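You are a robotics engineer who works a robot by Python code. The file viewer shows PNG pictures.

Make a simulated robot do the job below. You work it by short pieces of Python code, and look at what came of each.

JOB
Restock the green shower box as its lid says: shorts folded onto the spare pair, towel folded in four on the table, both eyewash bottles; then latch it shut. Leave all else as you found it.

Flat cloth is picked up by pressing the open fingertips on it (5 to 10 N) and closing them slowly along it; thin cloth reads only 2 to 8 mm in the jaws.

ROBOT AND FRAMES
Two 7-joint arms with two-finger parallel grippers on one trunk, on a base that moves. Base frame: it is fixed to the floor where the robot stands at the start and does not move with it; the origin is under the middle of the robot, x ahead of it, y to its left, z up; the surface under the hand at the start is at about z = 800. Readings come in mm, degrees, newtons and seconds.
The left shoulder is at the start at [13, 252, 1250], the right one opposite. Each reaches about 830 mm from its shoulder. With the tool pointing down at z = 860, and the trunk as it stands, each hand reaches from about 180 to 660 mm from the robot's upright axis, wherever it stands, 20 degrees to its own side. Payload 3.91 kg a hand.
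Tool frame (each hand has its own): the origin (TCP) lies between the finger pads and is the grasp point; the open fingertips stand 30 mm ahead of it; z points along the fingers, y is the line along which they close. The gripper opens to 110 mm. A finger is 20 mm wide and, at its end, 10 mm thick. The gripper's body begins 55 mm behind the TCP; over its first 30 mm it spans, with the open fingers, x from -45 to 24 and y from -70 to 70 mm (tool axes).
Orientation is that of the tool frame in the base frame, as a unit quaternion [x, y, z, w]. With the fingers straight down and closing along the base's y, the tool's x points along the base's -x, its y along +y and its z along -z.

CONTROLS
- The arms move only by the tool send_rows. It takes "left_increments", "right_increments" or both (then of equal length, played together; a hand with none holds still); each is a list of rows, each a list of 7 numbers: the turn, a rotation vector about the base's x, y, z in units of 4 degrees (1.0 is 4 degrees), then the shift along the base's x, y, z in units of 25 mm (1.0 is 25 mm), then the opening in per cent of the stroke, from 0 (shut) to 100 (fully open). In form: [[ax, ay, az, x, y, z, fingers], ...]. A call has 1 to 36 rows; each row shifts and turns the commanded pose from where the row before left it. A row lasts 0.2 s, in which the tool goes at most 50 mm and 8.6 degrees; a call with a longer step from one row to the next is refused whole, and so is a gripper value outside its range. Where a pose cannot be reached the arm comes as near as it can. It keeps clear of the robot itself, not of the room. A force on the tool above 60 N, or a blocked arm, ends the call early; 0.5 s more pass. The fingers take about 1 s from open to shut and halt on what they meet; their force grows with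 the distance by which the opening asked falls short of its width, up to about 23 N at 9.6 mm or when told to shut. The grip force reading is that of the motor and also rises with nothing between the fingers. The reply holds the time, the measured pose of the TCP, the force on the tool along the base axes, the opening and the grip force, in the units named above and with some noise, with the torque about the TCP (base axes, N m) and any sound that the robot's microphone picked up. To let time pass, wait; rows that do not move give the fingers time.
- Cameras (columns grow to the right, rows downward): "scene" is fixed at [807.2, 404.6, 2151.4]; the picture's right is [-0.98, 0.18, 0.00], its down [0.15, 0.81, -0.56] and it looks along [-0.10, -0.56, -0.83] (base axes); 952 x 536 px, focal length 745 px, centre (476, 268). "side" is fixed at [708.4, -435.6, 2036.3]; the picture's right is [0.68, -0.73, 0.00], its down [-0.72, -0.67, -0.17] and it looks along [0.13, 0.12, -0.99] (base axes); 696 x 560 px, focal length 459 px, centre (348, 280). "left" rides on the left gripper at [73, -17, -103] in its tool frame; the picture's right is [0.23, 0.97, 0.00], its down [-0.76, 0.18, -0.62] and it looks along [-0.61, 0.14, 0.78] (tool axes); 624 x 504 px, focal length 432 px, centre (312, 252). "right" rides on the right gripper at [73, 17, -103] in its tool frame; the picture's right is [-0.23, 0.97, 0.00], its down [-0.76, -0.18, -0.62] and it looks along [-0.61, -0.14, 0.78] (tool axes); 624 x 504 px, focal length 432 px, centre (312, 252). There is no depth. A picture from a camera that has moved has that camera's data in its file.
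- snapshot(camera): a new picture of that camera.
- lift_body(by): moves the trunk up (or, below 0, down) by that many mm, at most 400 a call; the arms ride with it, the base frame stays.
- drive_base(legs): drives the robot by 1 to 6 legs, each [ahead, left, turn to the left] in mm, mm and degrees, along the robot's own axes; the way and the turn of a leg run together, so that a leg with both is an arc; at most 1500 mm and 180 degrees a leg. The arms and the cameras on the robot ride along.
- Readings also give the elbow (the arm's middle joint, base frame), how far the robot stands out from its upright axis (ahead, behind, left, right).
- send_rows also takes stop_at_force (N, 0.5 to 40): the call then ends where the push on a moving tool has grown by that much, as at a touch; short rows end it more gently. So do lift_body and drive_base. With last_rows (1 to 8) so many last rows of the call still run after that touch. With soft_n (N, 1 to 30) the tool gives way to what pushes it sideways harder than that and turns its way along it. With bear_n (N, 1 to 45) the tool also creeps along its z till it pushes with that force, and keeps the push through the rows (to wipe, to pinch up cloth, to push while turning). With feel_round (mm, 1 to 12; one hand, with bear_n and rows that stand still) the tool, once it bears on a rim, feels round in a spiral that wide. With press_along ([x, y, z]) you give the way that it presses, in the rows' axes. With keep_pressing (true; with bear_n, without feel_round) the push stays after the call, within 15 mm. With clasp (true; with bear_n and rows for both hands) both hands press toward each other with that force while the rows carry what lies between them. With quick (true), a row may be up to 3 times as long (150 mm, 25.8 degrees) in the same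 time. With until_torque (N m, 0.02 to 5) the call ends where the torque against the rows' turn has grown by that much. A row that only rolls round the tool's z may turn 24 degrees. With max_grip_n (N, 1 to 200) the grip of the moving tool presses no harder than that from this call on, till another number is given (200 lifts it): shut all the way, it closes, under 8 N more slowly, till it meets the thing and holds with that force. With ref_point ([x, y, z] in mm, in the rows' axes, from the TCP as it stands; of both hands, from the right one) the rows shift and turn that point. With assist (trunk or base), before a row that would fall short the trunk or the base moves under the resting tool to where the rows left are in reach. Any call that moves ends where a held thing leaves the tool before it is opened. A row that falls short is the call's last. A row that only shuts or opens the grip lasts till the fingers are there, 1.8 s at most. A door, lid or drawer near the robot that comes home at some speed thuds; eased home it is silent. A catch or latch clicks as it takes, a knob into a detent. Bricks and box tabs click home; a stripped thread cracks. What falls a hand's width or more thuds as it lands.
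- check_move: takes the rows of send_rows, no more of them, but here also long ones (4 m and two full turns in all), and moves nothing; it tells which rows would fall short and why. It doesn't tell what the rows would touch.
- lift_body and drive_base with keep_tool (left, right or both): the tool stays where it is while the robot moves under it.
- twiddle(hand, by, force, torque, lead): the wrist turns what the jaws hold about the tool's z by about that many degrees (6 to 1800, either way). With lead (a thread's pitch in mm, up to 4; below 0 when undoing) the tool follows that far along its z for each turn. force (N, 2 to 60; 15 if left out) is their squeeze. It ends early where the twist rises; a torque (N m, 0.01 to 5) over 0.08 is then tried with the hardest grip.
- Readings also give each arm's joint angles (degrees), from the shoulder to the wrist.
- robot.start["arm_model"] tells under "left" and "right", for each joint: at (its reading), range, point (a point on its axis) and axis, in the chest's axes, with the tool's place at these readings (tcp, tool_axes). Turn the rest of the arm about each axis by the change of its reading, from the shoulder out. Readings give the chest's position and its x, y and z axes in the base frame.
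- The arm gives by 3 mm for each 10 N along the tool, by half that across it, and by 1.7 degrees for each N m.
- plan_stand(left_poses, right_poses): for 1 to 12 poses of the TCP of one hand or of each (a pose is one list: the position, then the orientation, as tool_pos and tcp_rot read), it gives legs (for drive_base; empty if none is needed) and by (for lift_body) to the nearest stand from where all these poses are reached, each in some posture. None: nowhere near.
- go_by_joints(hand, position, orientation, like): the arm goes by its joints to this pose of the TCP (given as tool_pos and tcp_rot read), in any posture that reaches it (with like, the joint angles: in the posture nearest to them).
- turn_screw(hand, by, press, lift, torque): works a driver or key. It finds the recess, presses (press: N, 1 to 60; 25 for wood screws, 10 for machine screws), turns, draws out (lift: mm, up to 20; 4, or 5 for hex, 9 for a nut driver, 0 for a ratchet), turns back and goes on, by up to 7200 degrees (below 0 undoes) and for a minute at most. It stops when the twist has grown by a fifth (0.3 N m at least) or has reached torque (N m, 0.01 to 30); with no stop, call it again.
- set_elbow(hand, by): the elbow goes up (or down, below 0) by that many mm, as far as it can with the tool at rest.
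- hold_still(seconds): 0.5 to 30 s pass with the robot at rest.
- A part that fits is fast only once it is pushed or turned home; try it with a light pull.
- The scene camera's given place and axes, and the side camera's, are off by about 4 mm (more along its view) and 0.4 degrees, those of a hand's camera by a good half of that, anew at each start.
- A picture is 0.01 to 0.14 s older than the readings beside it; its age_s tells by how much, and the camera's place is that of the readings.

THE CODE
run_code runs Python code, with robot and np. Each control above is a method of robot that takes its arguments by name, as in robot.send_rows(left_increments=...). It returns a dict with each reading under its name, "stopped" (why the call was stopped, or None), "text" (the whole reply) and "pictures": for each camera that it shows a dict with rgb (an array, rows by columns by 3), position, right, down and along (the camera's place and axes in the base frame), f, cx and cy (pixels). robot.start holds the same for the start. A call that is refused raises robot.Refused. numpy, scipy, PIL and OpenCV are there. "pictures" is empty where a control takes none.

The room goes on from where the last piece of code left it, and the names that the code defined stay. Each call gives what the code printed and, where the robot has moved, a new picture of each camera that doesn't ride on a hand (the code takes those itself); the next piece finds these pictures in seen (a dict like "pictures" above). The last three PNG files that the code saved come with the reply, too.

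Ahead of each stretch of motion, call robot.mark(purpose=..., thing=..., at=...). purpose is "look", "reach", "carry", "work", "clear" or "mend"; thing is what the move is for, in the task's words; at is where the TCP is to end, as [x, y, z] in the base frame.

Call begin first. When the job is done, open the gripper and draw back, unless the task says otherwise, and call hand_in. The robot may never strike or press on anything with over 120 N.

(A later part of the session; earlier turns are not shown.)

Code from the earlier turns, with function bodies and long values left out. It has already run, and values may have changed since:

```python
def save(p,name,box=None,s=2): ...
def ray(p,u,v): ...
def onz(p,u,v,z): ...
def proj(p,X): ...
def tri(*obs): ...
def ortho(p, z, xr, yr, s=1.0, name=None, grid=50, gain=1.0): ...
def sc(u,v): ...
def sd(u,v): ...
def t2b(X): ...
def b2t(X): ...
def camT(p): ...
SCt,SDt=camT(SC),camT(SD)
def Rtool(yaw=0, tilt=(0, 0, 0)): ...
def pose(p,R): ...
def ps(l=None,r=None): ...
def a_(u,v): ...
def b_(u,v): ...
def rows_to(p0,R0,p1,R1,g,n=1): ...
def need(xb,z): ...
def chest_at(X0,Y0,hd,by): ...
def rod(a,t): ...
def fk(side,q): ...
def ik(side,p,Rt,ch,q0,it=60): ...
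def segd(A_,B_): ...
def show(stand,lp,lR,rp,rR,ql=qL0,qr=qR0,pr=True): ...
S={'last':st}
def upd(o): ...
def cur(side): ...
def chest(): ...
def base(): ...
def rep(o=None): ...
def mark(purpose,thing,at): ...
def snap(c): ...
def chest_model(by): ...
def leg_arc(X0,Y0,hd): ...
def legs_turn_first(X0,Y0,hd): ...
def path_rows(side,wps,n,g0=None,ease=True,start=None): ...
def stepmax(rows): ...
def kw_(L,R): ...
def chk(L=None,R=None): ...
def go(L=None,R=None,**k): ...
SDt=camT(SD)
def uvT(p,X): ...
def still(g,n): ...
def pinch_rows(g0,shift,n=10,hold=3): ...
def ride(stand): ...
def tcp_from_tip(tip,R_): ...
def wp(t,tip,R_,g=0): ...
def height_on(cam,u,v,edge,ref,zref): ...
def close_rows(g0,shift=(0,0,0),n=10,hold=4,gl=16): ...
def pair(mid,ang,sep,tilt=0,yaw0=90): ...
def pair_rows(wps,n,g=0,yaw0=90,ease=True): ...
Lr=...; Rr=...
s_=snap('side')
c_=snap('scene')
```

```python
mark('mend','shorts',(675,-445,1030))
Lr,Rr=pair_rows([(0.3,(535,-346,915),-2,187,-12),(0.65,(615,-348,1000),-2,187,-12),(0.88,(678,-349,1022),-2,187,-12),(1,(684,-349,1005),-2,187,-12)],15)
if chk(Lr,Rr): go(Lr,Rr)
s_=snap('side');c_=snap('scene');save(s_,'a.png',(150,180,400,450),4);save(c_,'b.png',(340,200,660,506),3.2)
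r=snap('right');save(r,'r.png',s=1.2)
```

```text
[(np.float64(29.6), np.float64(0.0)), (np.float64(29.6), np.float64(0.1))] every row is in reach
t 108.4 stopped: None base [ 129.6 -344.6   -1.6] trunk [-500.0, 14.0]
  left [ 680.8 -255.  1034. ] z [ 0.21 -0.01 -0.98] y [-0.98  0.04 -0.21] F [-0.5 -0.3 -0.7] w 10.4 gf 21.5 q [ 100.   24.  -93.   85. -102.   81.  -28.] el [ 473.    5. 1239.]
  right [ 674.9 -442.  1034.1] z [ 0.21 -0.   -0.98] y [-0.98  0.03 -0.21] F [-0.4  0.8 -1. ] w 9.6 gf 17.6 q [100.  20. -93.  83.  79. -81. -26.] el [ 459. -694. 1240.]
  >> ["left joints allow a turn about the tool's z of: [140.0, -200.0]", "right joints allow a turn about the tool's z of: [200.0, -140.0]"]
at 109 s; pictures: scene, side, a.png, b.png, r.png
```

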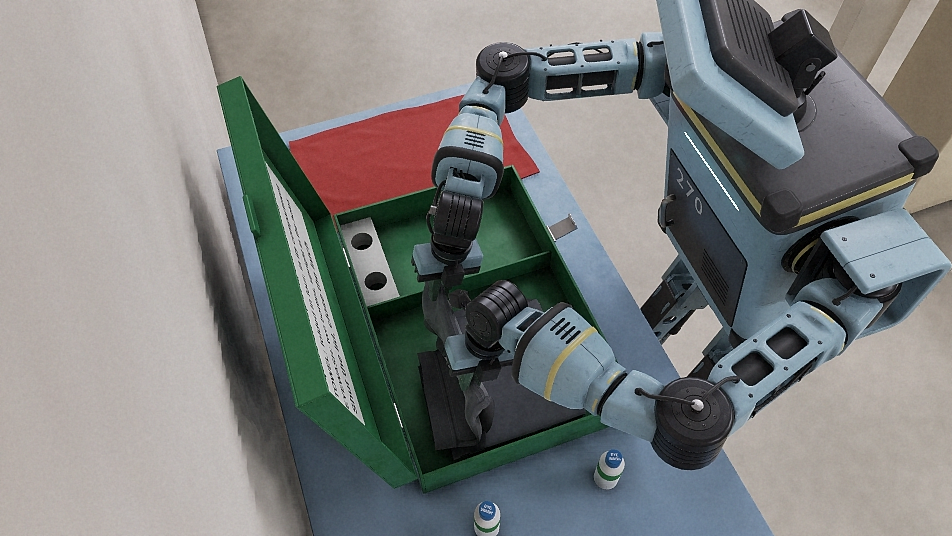

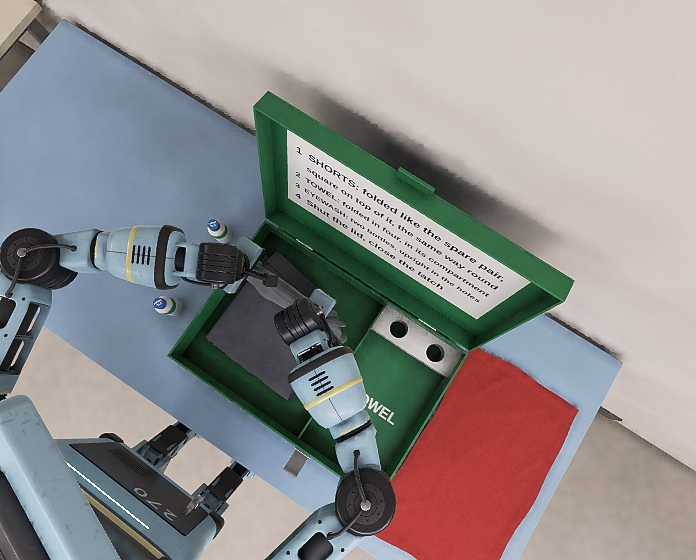

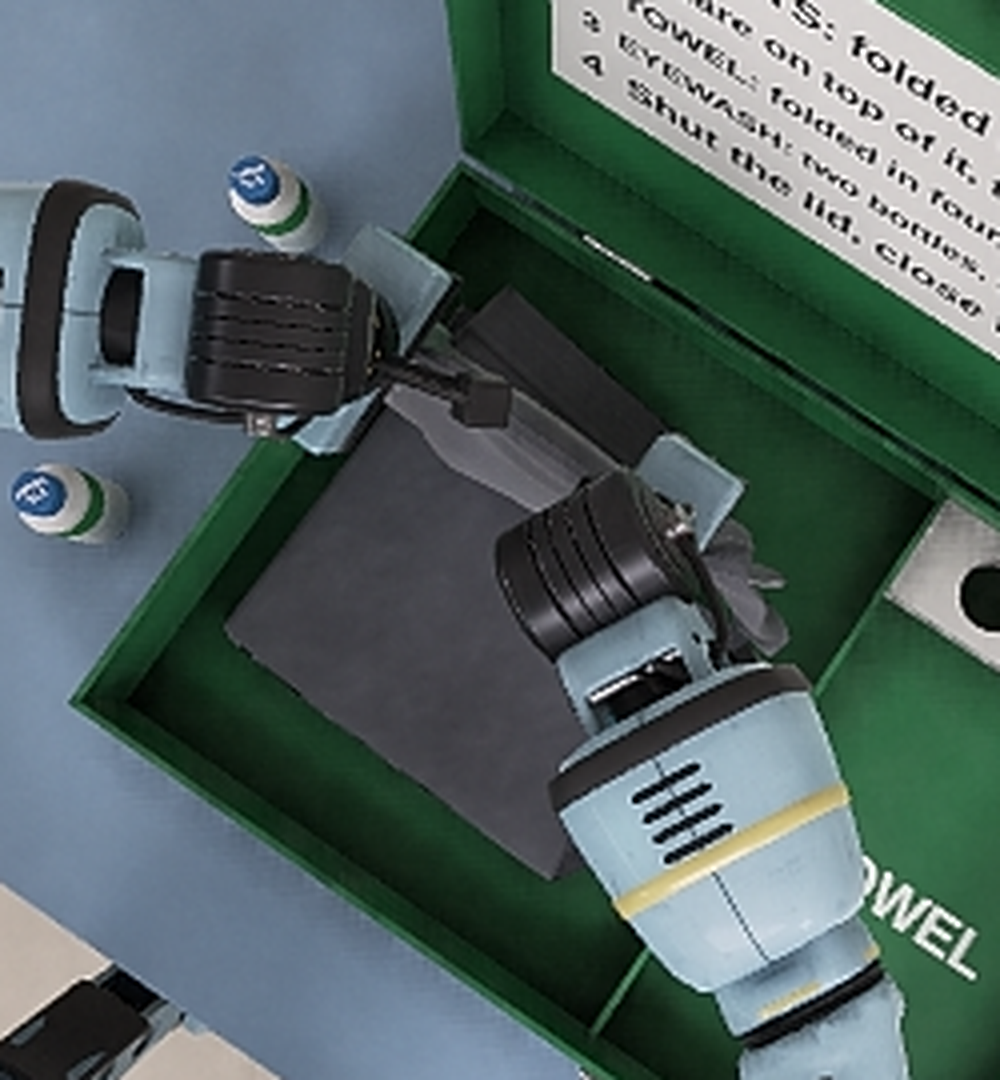

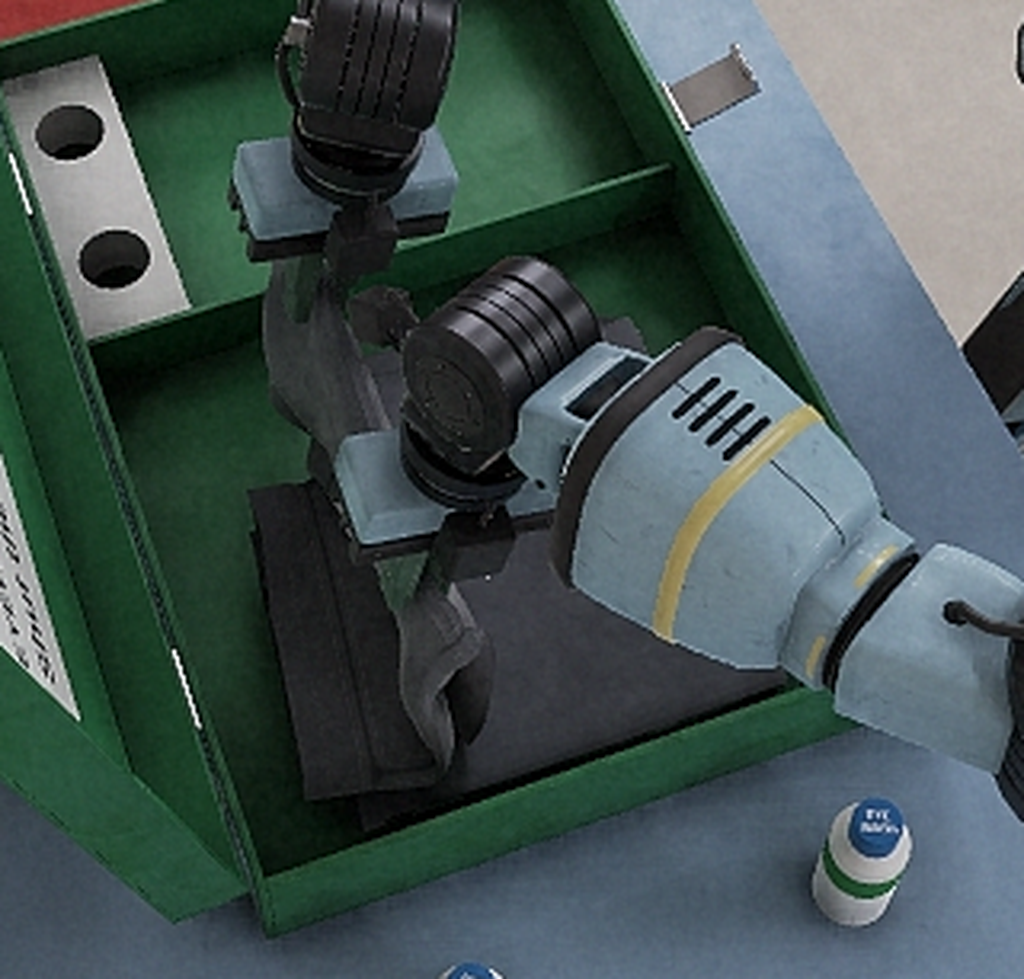

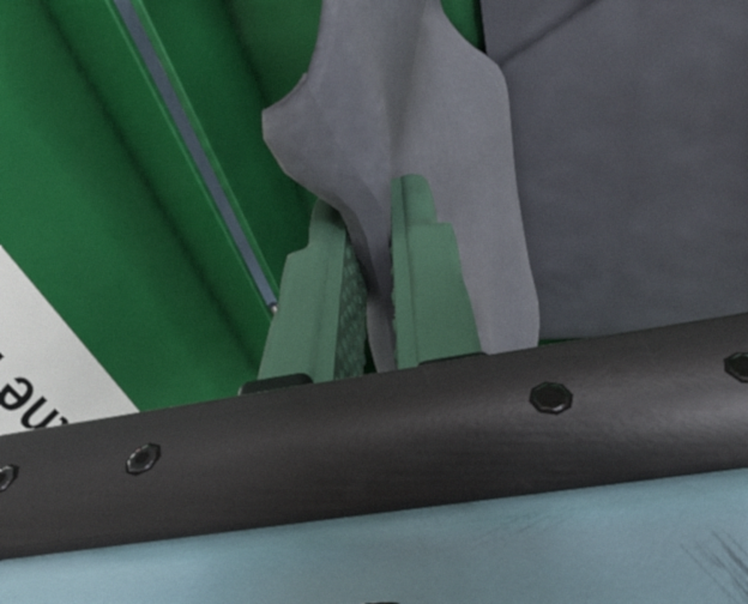

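```python
print([onz(s_,150+u/4,180+v/4,835).round() for u,v in((440,465),(540,510),(780,645))])
Lr,Rr=pair_rows([(0.14,(668,-348,982),-2,187,-12),(0.34,(625,-347,953),-2,187,-12),(0.58,(570,-346,916),-2,187,-12),(0.82,(518,-345,876),-2,187,-12),(1,(484,-344,846),-2,187,-12)],16)
mark('carry','shorts',(475,-437,875))
if chk(Lr,Rr): go(Lr,Rr)
s_=snap('side');c_=snap('scene');ortho(s_,825,(370,830),(-600,-150),2,'a.png',50,1.5);ortho(c_,825,(370,830),(-600,-150),2,'b.png',50,1.5)
r=snap('right');save(r,'r.png',s=1.2)
```

```text
[array([ 635., -265.,  835.]), array([ 647., -337.,  835.]), array([ 660., -517.,  835.])]
[(np.float64(21.7), np.float64(0.1)), (np.float64(21.7), np.float64(0.1))] every row is in reach
t 113.3 stopped: None base [ 129.6 -344.6   -1.6] trunk [-500.0, 14.0]
  left [ 481.4 -250.7  875. ] z [ 0.21 -0.01 -0.98] y [-0.98  0.04 -0.21] F [ 0.3 -0.2 -0.2] w 10.4 gf 21.7 q [  83.   31. -106.  119. -129.   77.    6.] el [ 440.   47. 1148.]
  right [ 474.7 -437.2  875.2] z [ 0.21 -0.01 -0.98] y [-0.98  0.03 -0.21] F [ 0.8  0.6 -0.1] w 9.9 gf 18.0 q [  84.   27. -107.  117.   52.  -78.    9.] el [ 429. -731. 1150.]
  >> ["left joints allow a turn about the tool's z of: [200.0, -210.0]", "right joints allow a turn about the tool's z of: [230.0, -210.0]"]
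at 113 s; pictures: scene, side, a.png, b.png, r.png
```

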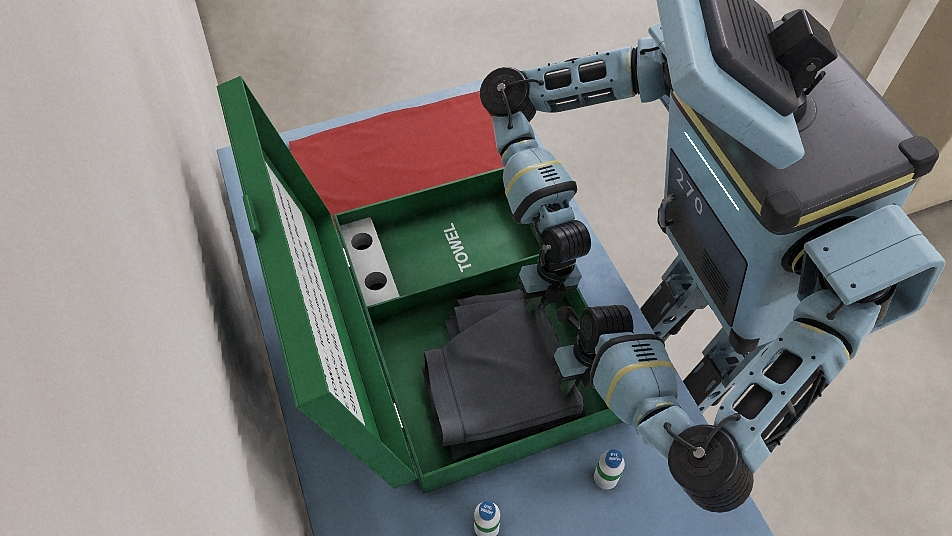

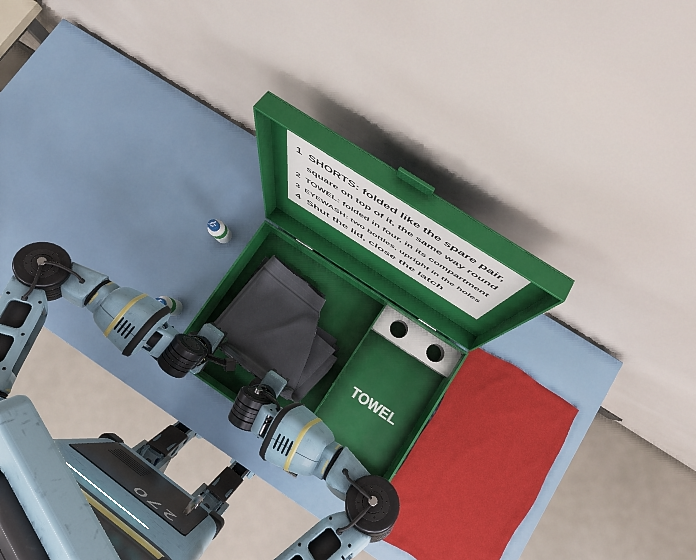

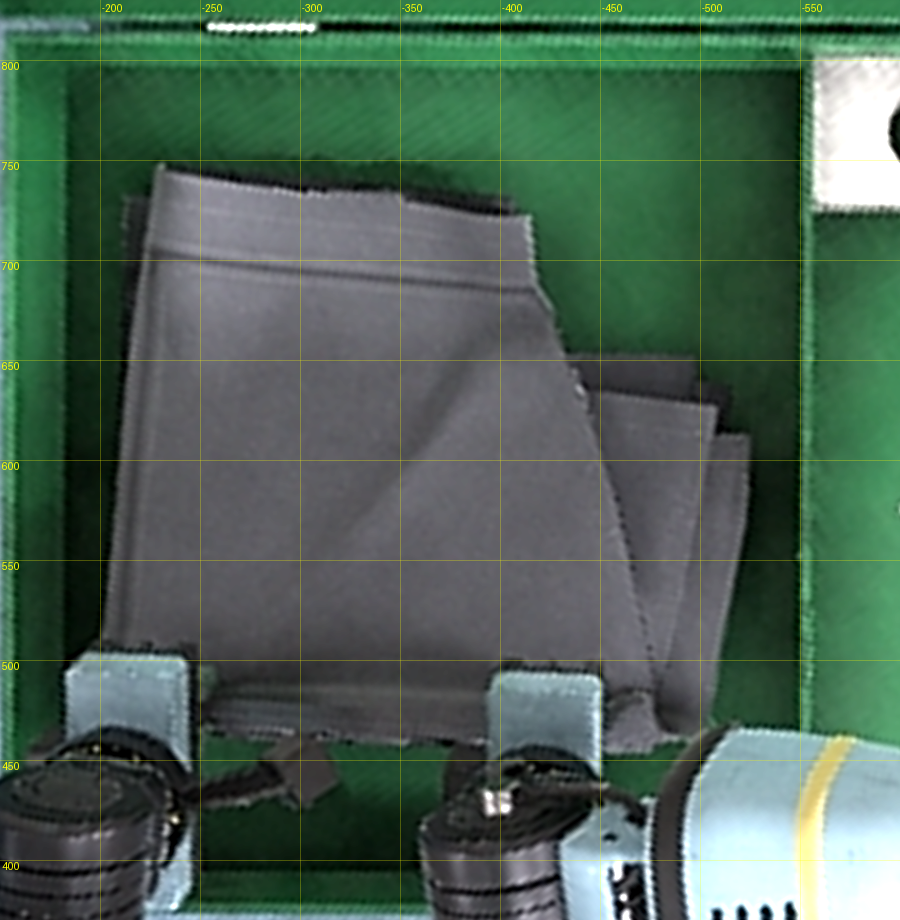

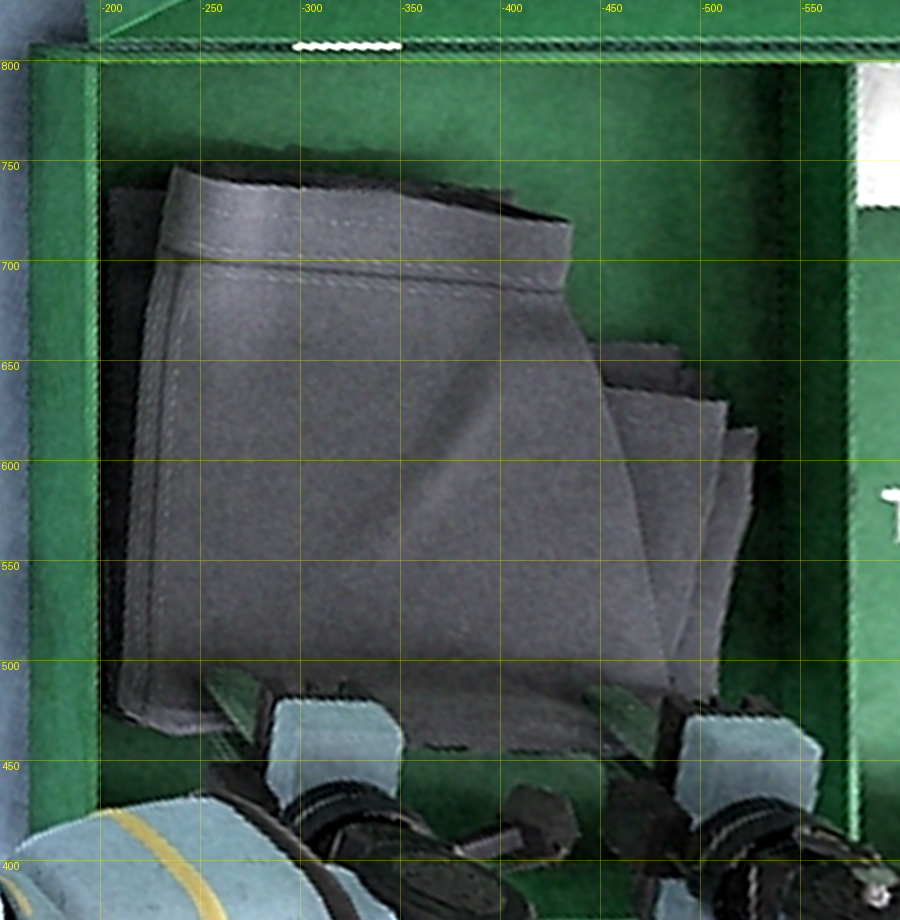

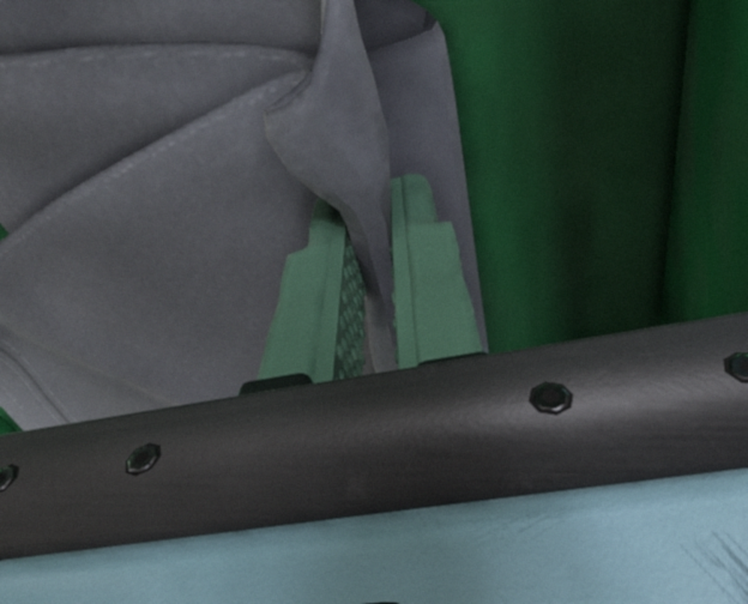

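```python
mark('clear','shorts',(450,-440,1000))
def rel(side,dx0):
    p,R_=cur(side)
    rows=path_rows(side,[(1,p+[dx0,0,0],R_,0)],1,ease=False)
    p=p+[dx0,0,0]
    return rows+path_rows(side,[(0.25,p+[-12,0,0],R_,32),(0.5,p+[-32,0,4],R_,38),(0.7,p+[-38,0,40],R_,45),(1,p+[-30,0,125],Rtool(88),55)],12,g0=14,start=(p,R_),ease=False)
Lr,Rr=rel('left',-6),rel('right',0)
if chk(Lr,Rr): go(Lr,Rr)
s_=snap('side');c_=snap('scene');ortho(s_,825,(370,830),(-600,-150),2,'a.png',50,1.5);ortho(c_,825,(370,830),(-600,-150),2,'b.png',50,1.5)
r=snap('right');save(r,'r.png',s=1.2)
```

```text
[(np.float64(27.7), np.float64(3.4)), (np.float64(27.7), np.float64(3.4))] every row is in reach
t 116.5 stopped: None base [ 129.6 -344.7   -1.6] trunk [-500.0, 14.0]
  left [ 445.1 -250.4 1000.4] z [-0. -0. -1.] y [-1.    0.04  0.  ] F [-0.5 -0.  -0.2] w 60.6 gf 0.2 q [ 94.  34. -95. 128. -99.  87.   4.] el [ 449.   57. 1212.]
  right [ 443.9 -437.4  999.8] z [-0.01 -0.   -1.  ] y [-1.    0.04  0.01] F [-0.5  0.3 -0.2] w 60.0 gf 0.1 q [ 94.  30. -94. 125.  81. -87.   6.] el [ 436. -745. 1211.]
  >> ["left joints allow a turn about the tool's z of: [170.0, -170.0]", "right joints allow a turn about the tool's z of: [170.0, -180.0]"]
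at 116 s; pictures: scene, side, a.png, b.png, r.png
```

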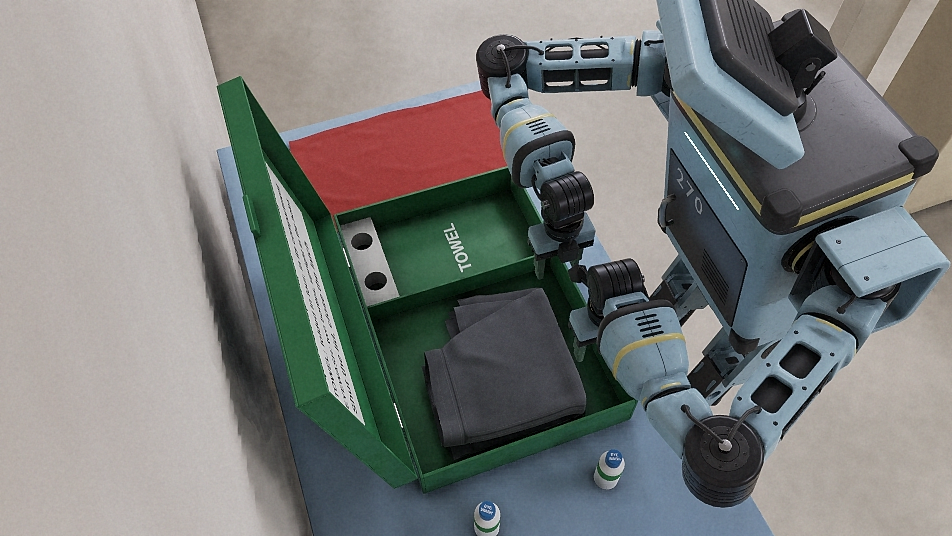

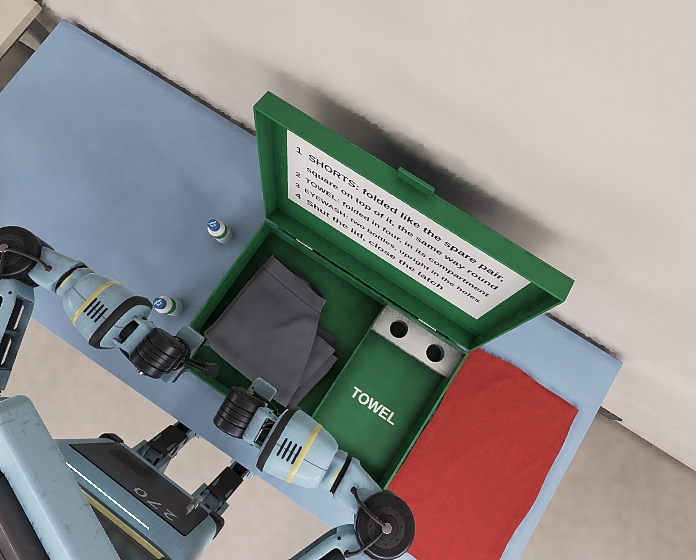

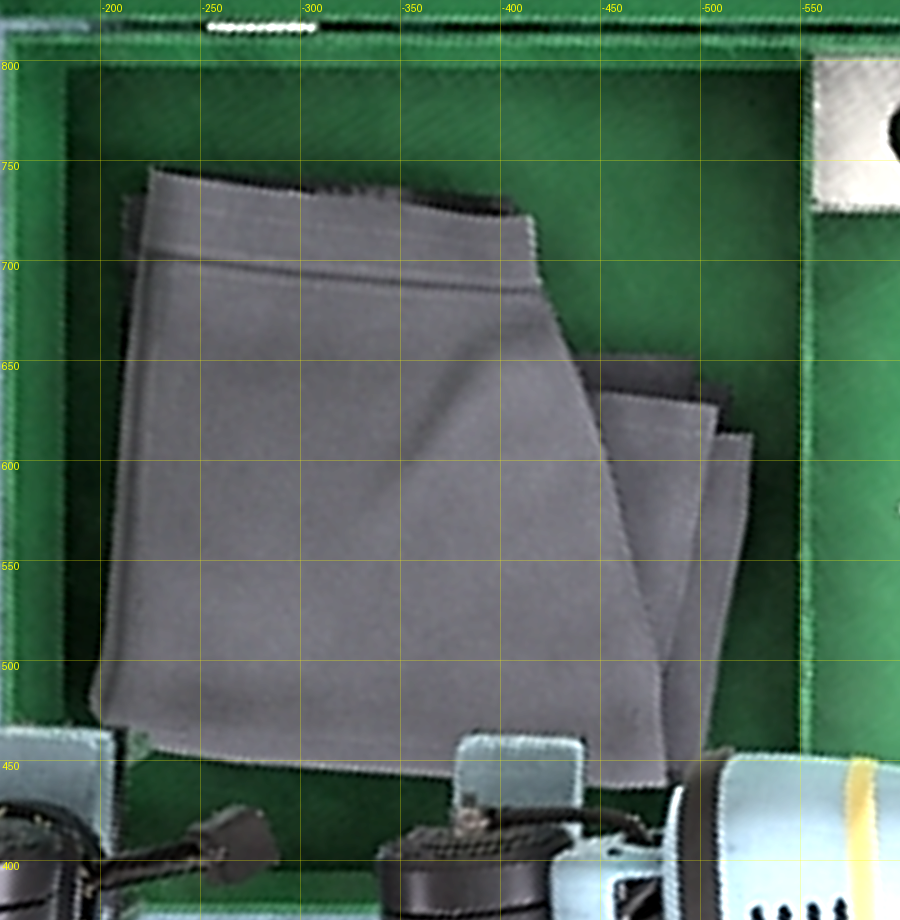

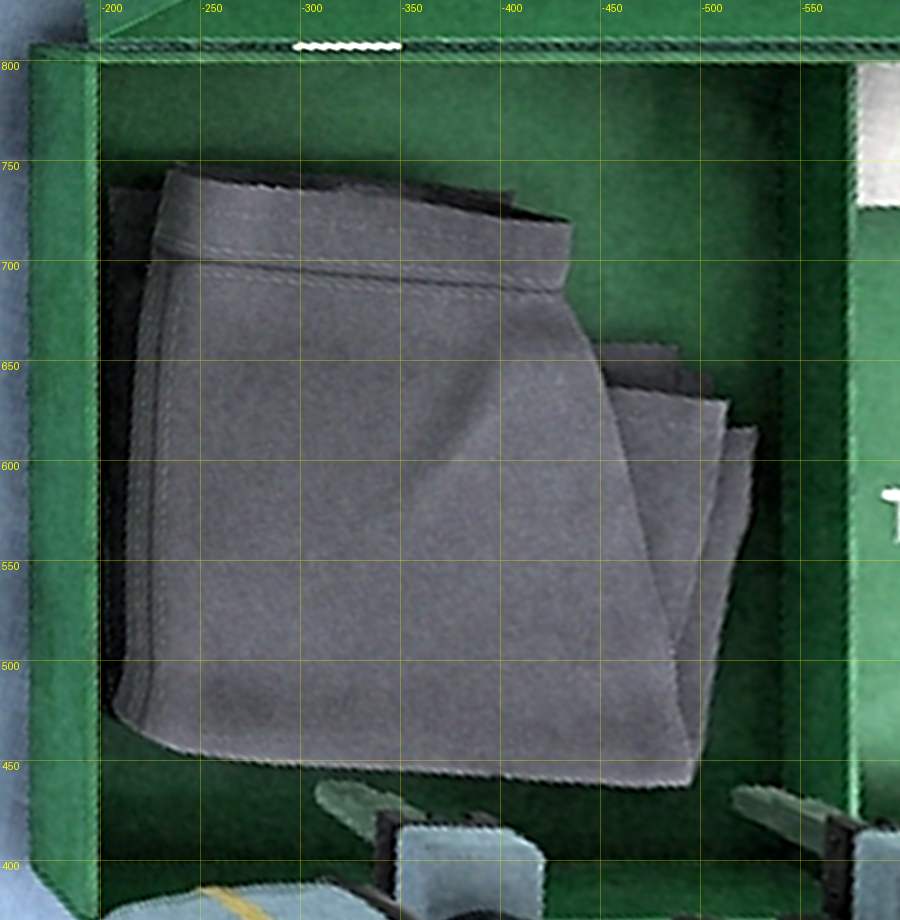

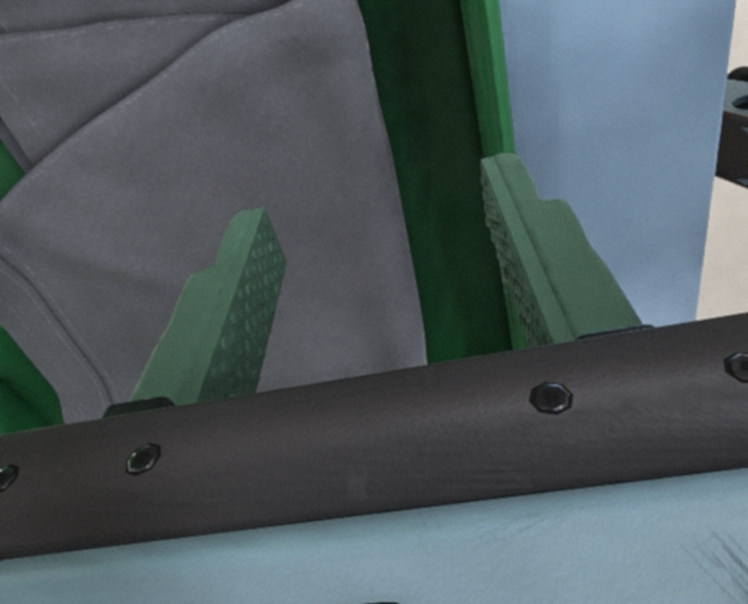

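```python
print('furniture',[onz(SCt,u,v,0).round() for u,v in((777,143),(789,157),(830,146),(842,165),(893,219),(951,200))])
print('stands out',S['last']['stands out'])
def outline(p,z):
    rgb=p['rgb'].astype(int);m=((rgb[...,0]-rgb[...,1]>55)&(rgb[...,0]-rgb[...,2]>50)).astype(np.uint8)
    return m
def red_ortho(p,z,xr=(250,900),yr=(-1200,-520),s=1):
    im=np.array(ortho(p,z,xr,yr,s,None,0)).astype(float)
    return ((im[...,0]-im[...,1])/(im.sum(-1)+30)>0.13),xr,yr
for nm,p in(('scene',SCt),('side',SDt)):
    m,xr,yr=red_ortho(p,803)
    print(nm,'ends at Y:',[(Y,xr[1]-np.where(m[:,yr[1]-Y])[0].max(),xr[1]-np.where(m[:,yr[1]-Y])[0].min()) for Y in(-825,-850,-900,-970,-1040,-1090,-1115) if m[:,yr[1]-Y].any()])
    print(nm,'sides at X:',[(X,yr[1]-np.where(m[xr[1]-X])[0].min(),yr[1]-np.where(m[xr[1]-X])[0].max()) for X in(330,450,540,580,620,700,830) if m[xr[1]-X].any()])
```

```text
furniture [array([ -966., -1274.,     0.]), array([ -969., -1194.,     0.]), array([-1153., -1188.,     0.]), array([-1137., -1087.,     0.]), array([-1152.,  -799.,     0.]), array([-1413.,  -800.,     0.])]
stands out [390.0, 280.0, 470.0, 450.0]
scene ends at Y: [(-825, np.int64(306), np.int64(356)), (-850, np.int64(307), np.int64(356)), (-900, np.int64(314), np.int64(815)), (-970, np.int64(319), np.int64(829)), (-1040, np.int64(316), np.int64(844)), (-1090, np.int64(315), np.int64(854)), (-1115, np.int64(313), np.int64(852))]
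scene sides at X: [(330, np.int64(-813), np.int64(-1131)), (450, np.int64(-861), np.int64(-1129)), (540, np.int64(-861), np.int64(-1133)), (580, np.int64(-860), np.int64(-1135)), (620, np.int64(-861), np.int64(-1133)), (700, np.int64(-860), np.int64(-1128)), (830, np.int64(-971), np.int64(-1120))]
side ends at Y: [(-825, np.int64(302), np.int64(842)), (-850, np.int64(303), np.int64(843)), (-900, np.int64(310), np.int64(850)), (-970, np.int64(319), np.int64(852)), (-1040, np.int64(365), np.int64(848)), (-1090, np.int64(398), np.int64(847)), (-1115, np.int64(414), np.int64(846))]
side sides at X: [(330, np.int64(-811), np.int64(-988)), (450, np.int64(-809), np.int64(-1126)), (540, np.int64(-810), np.int64(-1131)), (580, np.int64(-809), np.int64(-1134)), (620, np.int64(-812), np.int64(-1133)), (700, np.int64(-809), np.int64(-1128)), (830, np.int64(-816), np.int64(-1121))]
at 116 s; pictures: none, as the robot has not moved
```

```python
mark('reach','towel',(583,-1094,835))
rep(robot.drive_base(legs=[leg_arc(100,-950,0)]))
Lr=path_rows('left',[(0.6,(560,-852,950),Rtool(91.5),55),(1,(576,-851,895),Rtool(91.5),55)],9)
Rr=path_rows('right',[(0.6,(565,-1088,950),Rtool(91.5),55),(1,(583,-1093,895),Rtool(91.5),55)],9)
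if chk(Lr,Rr): go(Lr,Rr)
l=snap('left');r=snap('right');ortho(l,803,(400,760),(-960,-740),2.5,'l.png',20,1.1);ortho(r,803,(400,760),(-1180,-960),2.5,'r.png',20,1.1)
```

```text
t 125.6 stopped: stopped in leg 1: the robot was blocked (the scanner: something stands in the base's way); the commanded pose is now the measured one base [ 1.005e+02 -8.877e+02 -6.000e-01] trunk [-500.0, 14.0]
  left [ 414.4 -785.2 1000.5] z [ 0. -0. -1.] y [-1.    0.02  0.  ] F [-0.2  0.2 -0.1] w 60.6 gf 0.0 q [ 94.  34. -95. 128. -99.  87.   4.] el [ 412. -477. 1213.]
  right [ 417.9 -972.2 1000.2] z [-0.01 -0.   -1.  ] y [-1.    0.02  0.01] F [-0.3  0.2  0. ] w 60.0 gf 0.1 q [ 94.  30. -94. 125.  81. -87.   6.] el [  417. -1280.  1212.]
  >> ['stops so far: 1', "stopped in leg 1: the robot was blocked (the scanner: something stands in the base's way); the commanded pose is now the measured one"]
[(np.float64(40.1), np.float64(0.5)), (np.float64(46.4), np.float64(0.6))] every row is in reach
t 127.8 stopped: None base [ 1.005e+02 -8.877e+02 -6.000e-01] trunk [-500.0, 14.0]
  left [ 576.3 -850.7  894.6] z [-0.  0. -1.] y [-1.   -0.02  0.  ] F [-0.1  0.2  0.1] w 60.6 gf 0.0 q [  86.   14.  -97.   79. -102.   77.  -21.] el [ 438. -585. 1158.]
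  right [  582.5 -1092.9   894.8] z [ 0. -0. -1.] y [-1.   -0.02  0.  ] F [-0.3  0.2  0. ] w 60.0 gf 0.2 q [ 86.  37. -97.  90.  78. -75. -36.] el [  389. -1317.  1172.]
  >> ["left joints allow a turn about the tool's z of: [150.0, -220.0]", "right joints allow a turn about the tool's z of: [210.0, -130.0]", 'stops so far: 1']
at 128 s; pictures: scene, side, l.png, r.png
```

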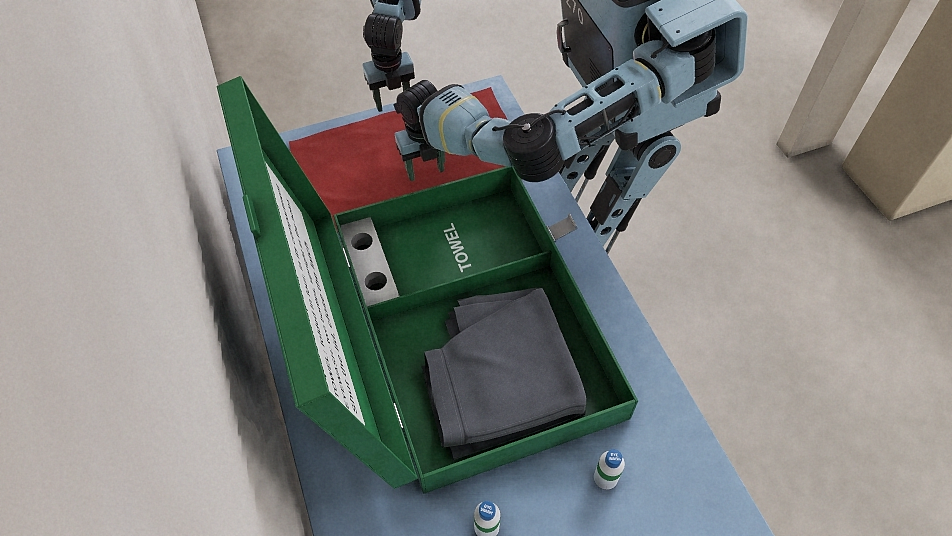

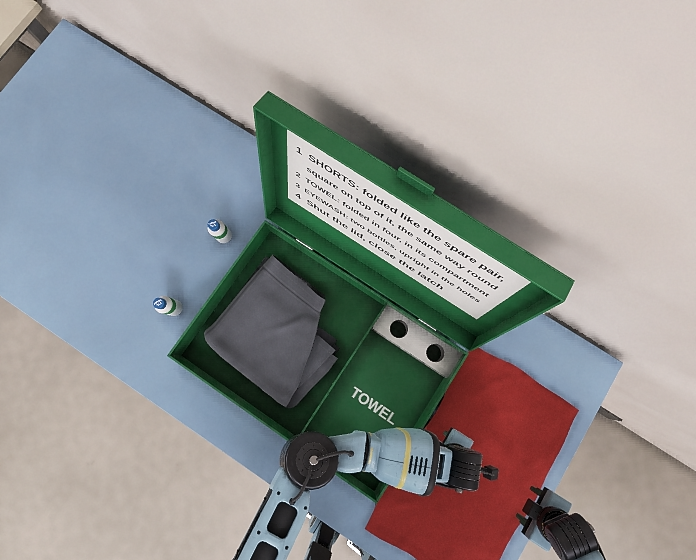

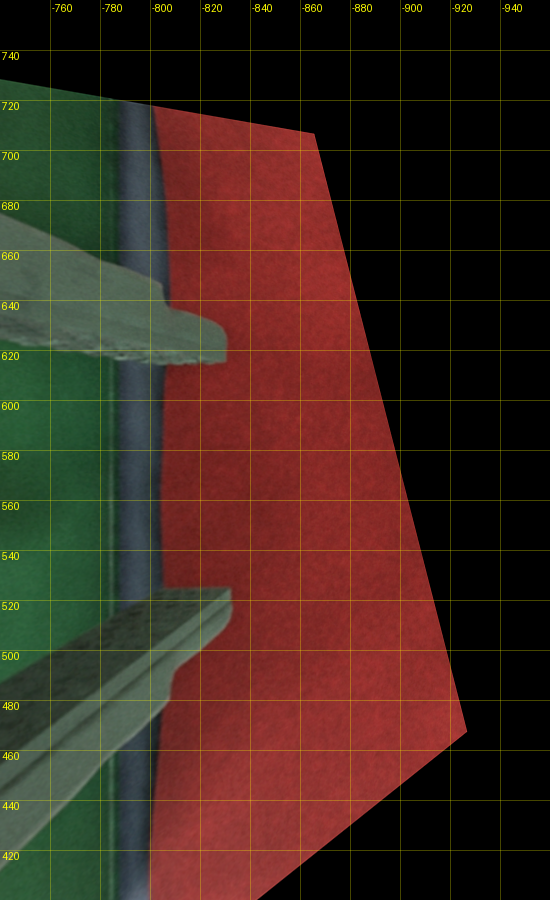

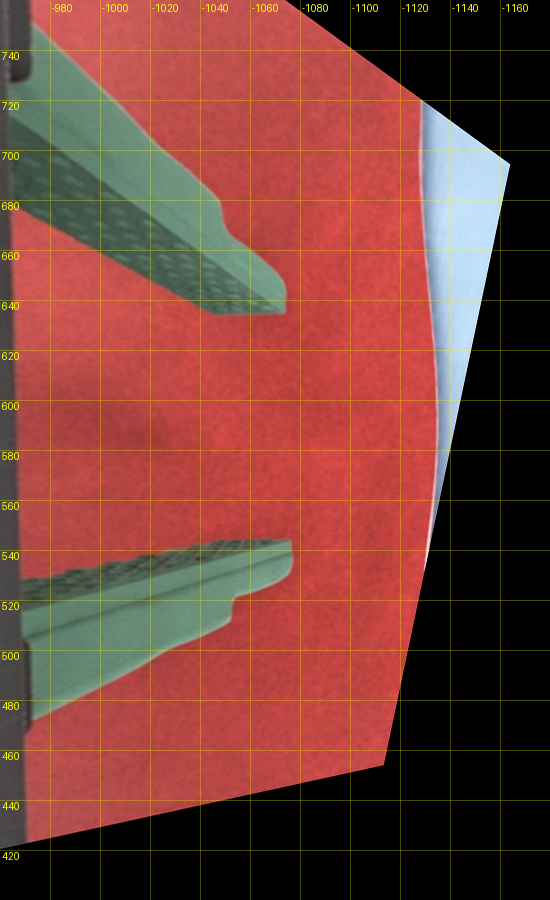

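```python
Lr=path_rows('left',[(1,(576,-849,841),Rtool(91.5),55)],5)
Rr=path_rows('right',[(1,(583,-1093,841),Rtool(91.5),55)],5)
if chk(Lr,Rr):
    go(Lr,Rr)
    mark('work','towel',(583,-1093,833))
    o=go(still(55,5),still(55,5),bear_n=7)
    if min(o['left_wrist_force'][2],o['right_wrist_force'][2])>4:
        o=go(close_rows(55,n=9,hold=3,gl=12),close_rows(55,n=9,hold=3,gl=12),bear_n=7)
l=snap('left');r=snap('right');save(l,'l.png',s=1.2);save(r,'r.png',s=1.2)
```

```text
[(np.float64(13.3), np.float64(0.0)), (np.float64(13.3), np.float64(0.0))] every row is in reach
t 129.3 stopped: None base [ 1.005e+02 -8.877e+02 -6.000e-01] trunk [-500.0, 14.0]
  left [ 576.1 -849.8  841.4] z [ 0. -0. -1.] y [-1.   -0.03 -0.  ] F [-0.2  0.   0. ] w 60.6 gf 0.1 q [  81.   12.  -99.   74. -106.   72.  -22.] el [ 431. -596. 1131.]
  right [  583.8 -1093.1   841.2] z [ 0. -0. -1.] y [-1.   -0.02 -0.  ] F [-0.3  0.2  0.1] w 60.0 gf 0.1 q [  82.   34. -100.   84.   76.  -69.  -38.] el [  391. -1304.  1149.]
  >> ["left joints allow a turn about the tool's z of: [150.0, -200.0]", "right joints allow a turn about the tool's z of: [260.0, -130.0]", 'stops so far: 1']
t 130.6 stopped: None base [ 1.005e+02 -8.877e+02 -6.000e-01] trunk [-500.0, 14.0]
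  left [ 575.9 -849.5  836.9] z [ 0. -0. -1.] y [-1.   -0.03 -0.  ] F [-0.8  1.8  9.1] w 60.6 gf 0.2 q [  81.   12.  -99.   73. -106.   72.  -23.] el [ 429. -598. 1128.]
  right [  583.8 -1093.1   836. ] z [ 0. -0. -1.] y [-1.   -0.02 -0.  ] F [-0.8 -1.4  8. ] w 60.0 gf 0.2 q [  81.   34. -100.   83.   76.  -68.  -38.] el [  390. -1301.  1145.]
  >> ["left joints allow a turn about the tool's z of: [150.0, -220.0]", "right joints allow a turn about the tool's z of: [220.0, -130.0]", 'stops so far: 1']
t 140.0 stopped: None base [ 1.005e+02 -8.877e+02 -6.000e-01] trunk [-500.0, 14.0]
  left [ 576.4 -849.8  837.2] z [ 0. -0. -1.] y [-1.   -0.03 -0.  ] F [0.1 0.3 7.2] w 8.4 gf 7.6 q [  81.   12.  -99.   73. -106.   72.  -23.] el [ 430. -597. 1128.]
  right [  584.2 -1092.7   836.5] z [ 0.  0. -1.] y [-1.   -0.03 -0.  ] F [-1.   0.9  5.6] w 7.5 gf 10.9 q [ 81.  34. -99.  83.  75. -68. -39.] el [  390. -1302.  1145.]
  >> ["left joints allow a turn about the tool's z of: [150.0, -220.0]", "right joints allow a turn about the tool's z of: [220.0, -130.0]", 'stops so far: 1']
at 140 s; pictures: scene, side, l.png, r.png
```

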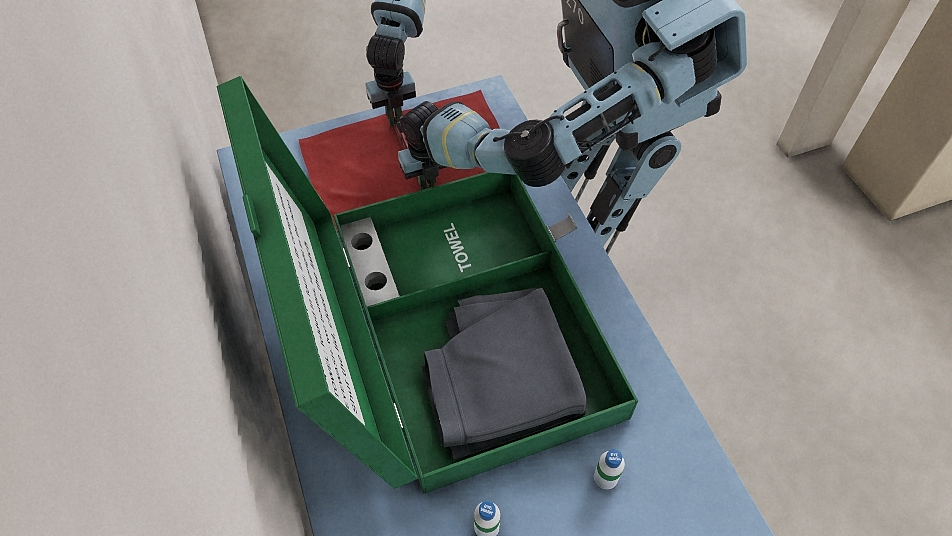

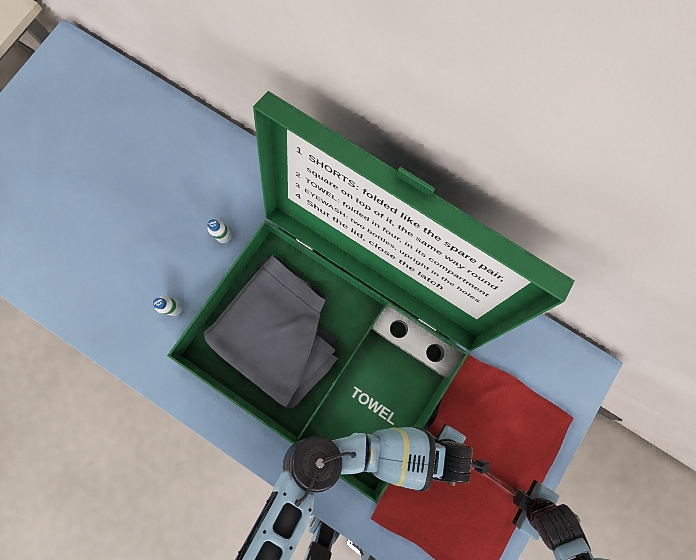

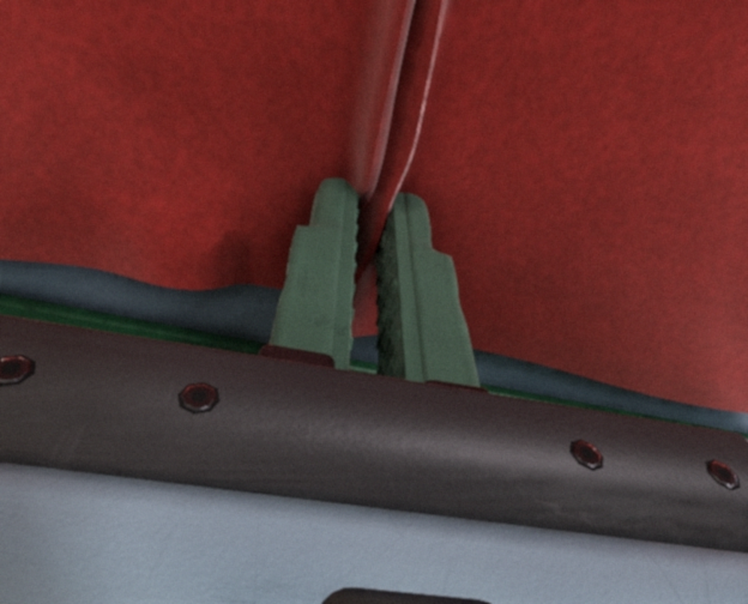

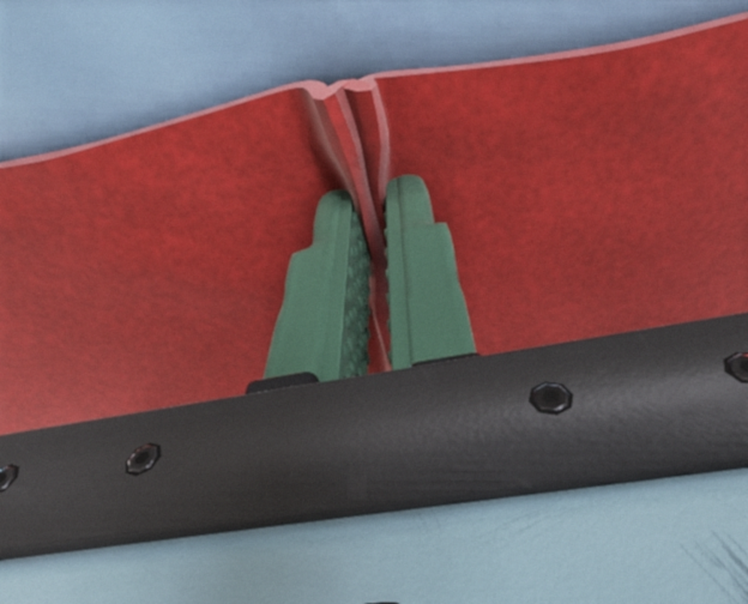

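```python
mark('work','towel',(425,-1099,840))
Lr,Rr=pair_rows([(0.25,(580,-972,890),1.7,243.5,0),(0.62,(590,-975,1045),1,244,-4),(0.85,(670,-977,1075),0,244,-8),(1,(705,-977,1062),0,244,-10)],20)
if chk(Lr,Rr): go(Lr,Rr)
s_=snap('side');c_=snap('scene');save(s_,'a.png',(380,300,640,560),3.5);save(c_,'b.png',(250,0,520,230),3.5)
r=snap('right');save(r,'r.png',s=1.2)
```

```text
[(np.float64(30.6), np.float64(1.1)), (np.float64(30.5), np.float64(1.1))] every row is in reach
t 144.4 stopped: None base [ 1.005e+02 -8.877e+02 -6.000e-01] trunk [-500.0, 14.0]
  left [ 699.5 -854.5 1087.4] z [ 0.17  0.   -0.99] y [-0.99 -0.   -0.17] F [-0.3 -1.5 -0.4] w 7.8 gf 6.2 q [102.   6. -88.  57. -97.  87. -38.] el [ 453. -634. 1260.]
  right [  699.4 -1098.9  1087.6] z [ 0.17 -0.   -0.99] y [-0.99  0.   -0.17] F [-0.3  2.1 -0.5] w 7.5 gf 10.8 q [103.  30. -89.  72.  85. -86. -48.] el [  418. -1281.  1260.]
  >> ["left joints allow a turn about the tool's z of: [130.0, -210.0]", "right joints allow a turn about the tool's z of: [220.0, -120.0]", 'stops so far: 1']
at 146 s; pictures: scene, side, a.png, b.png, r.png
```

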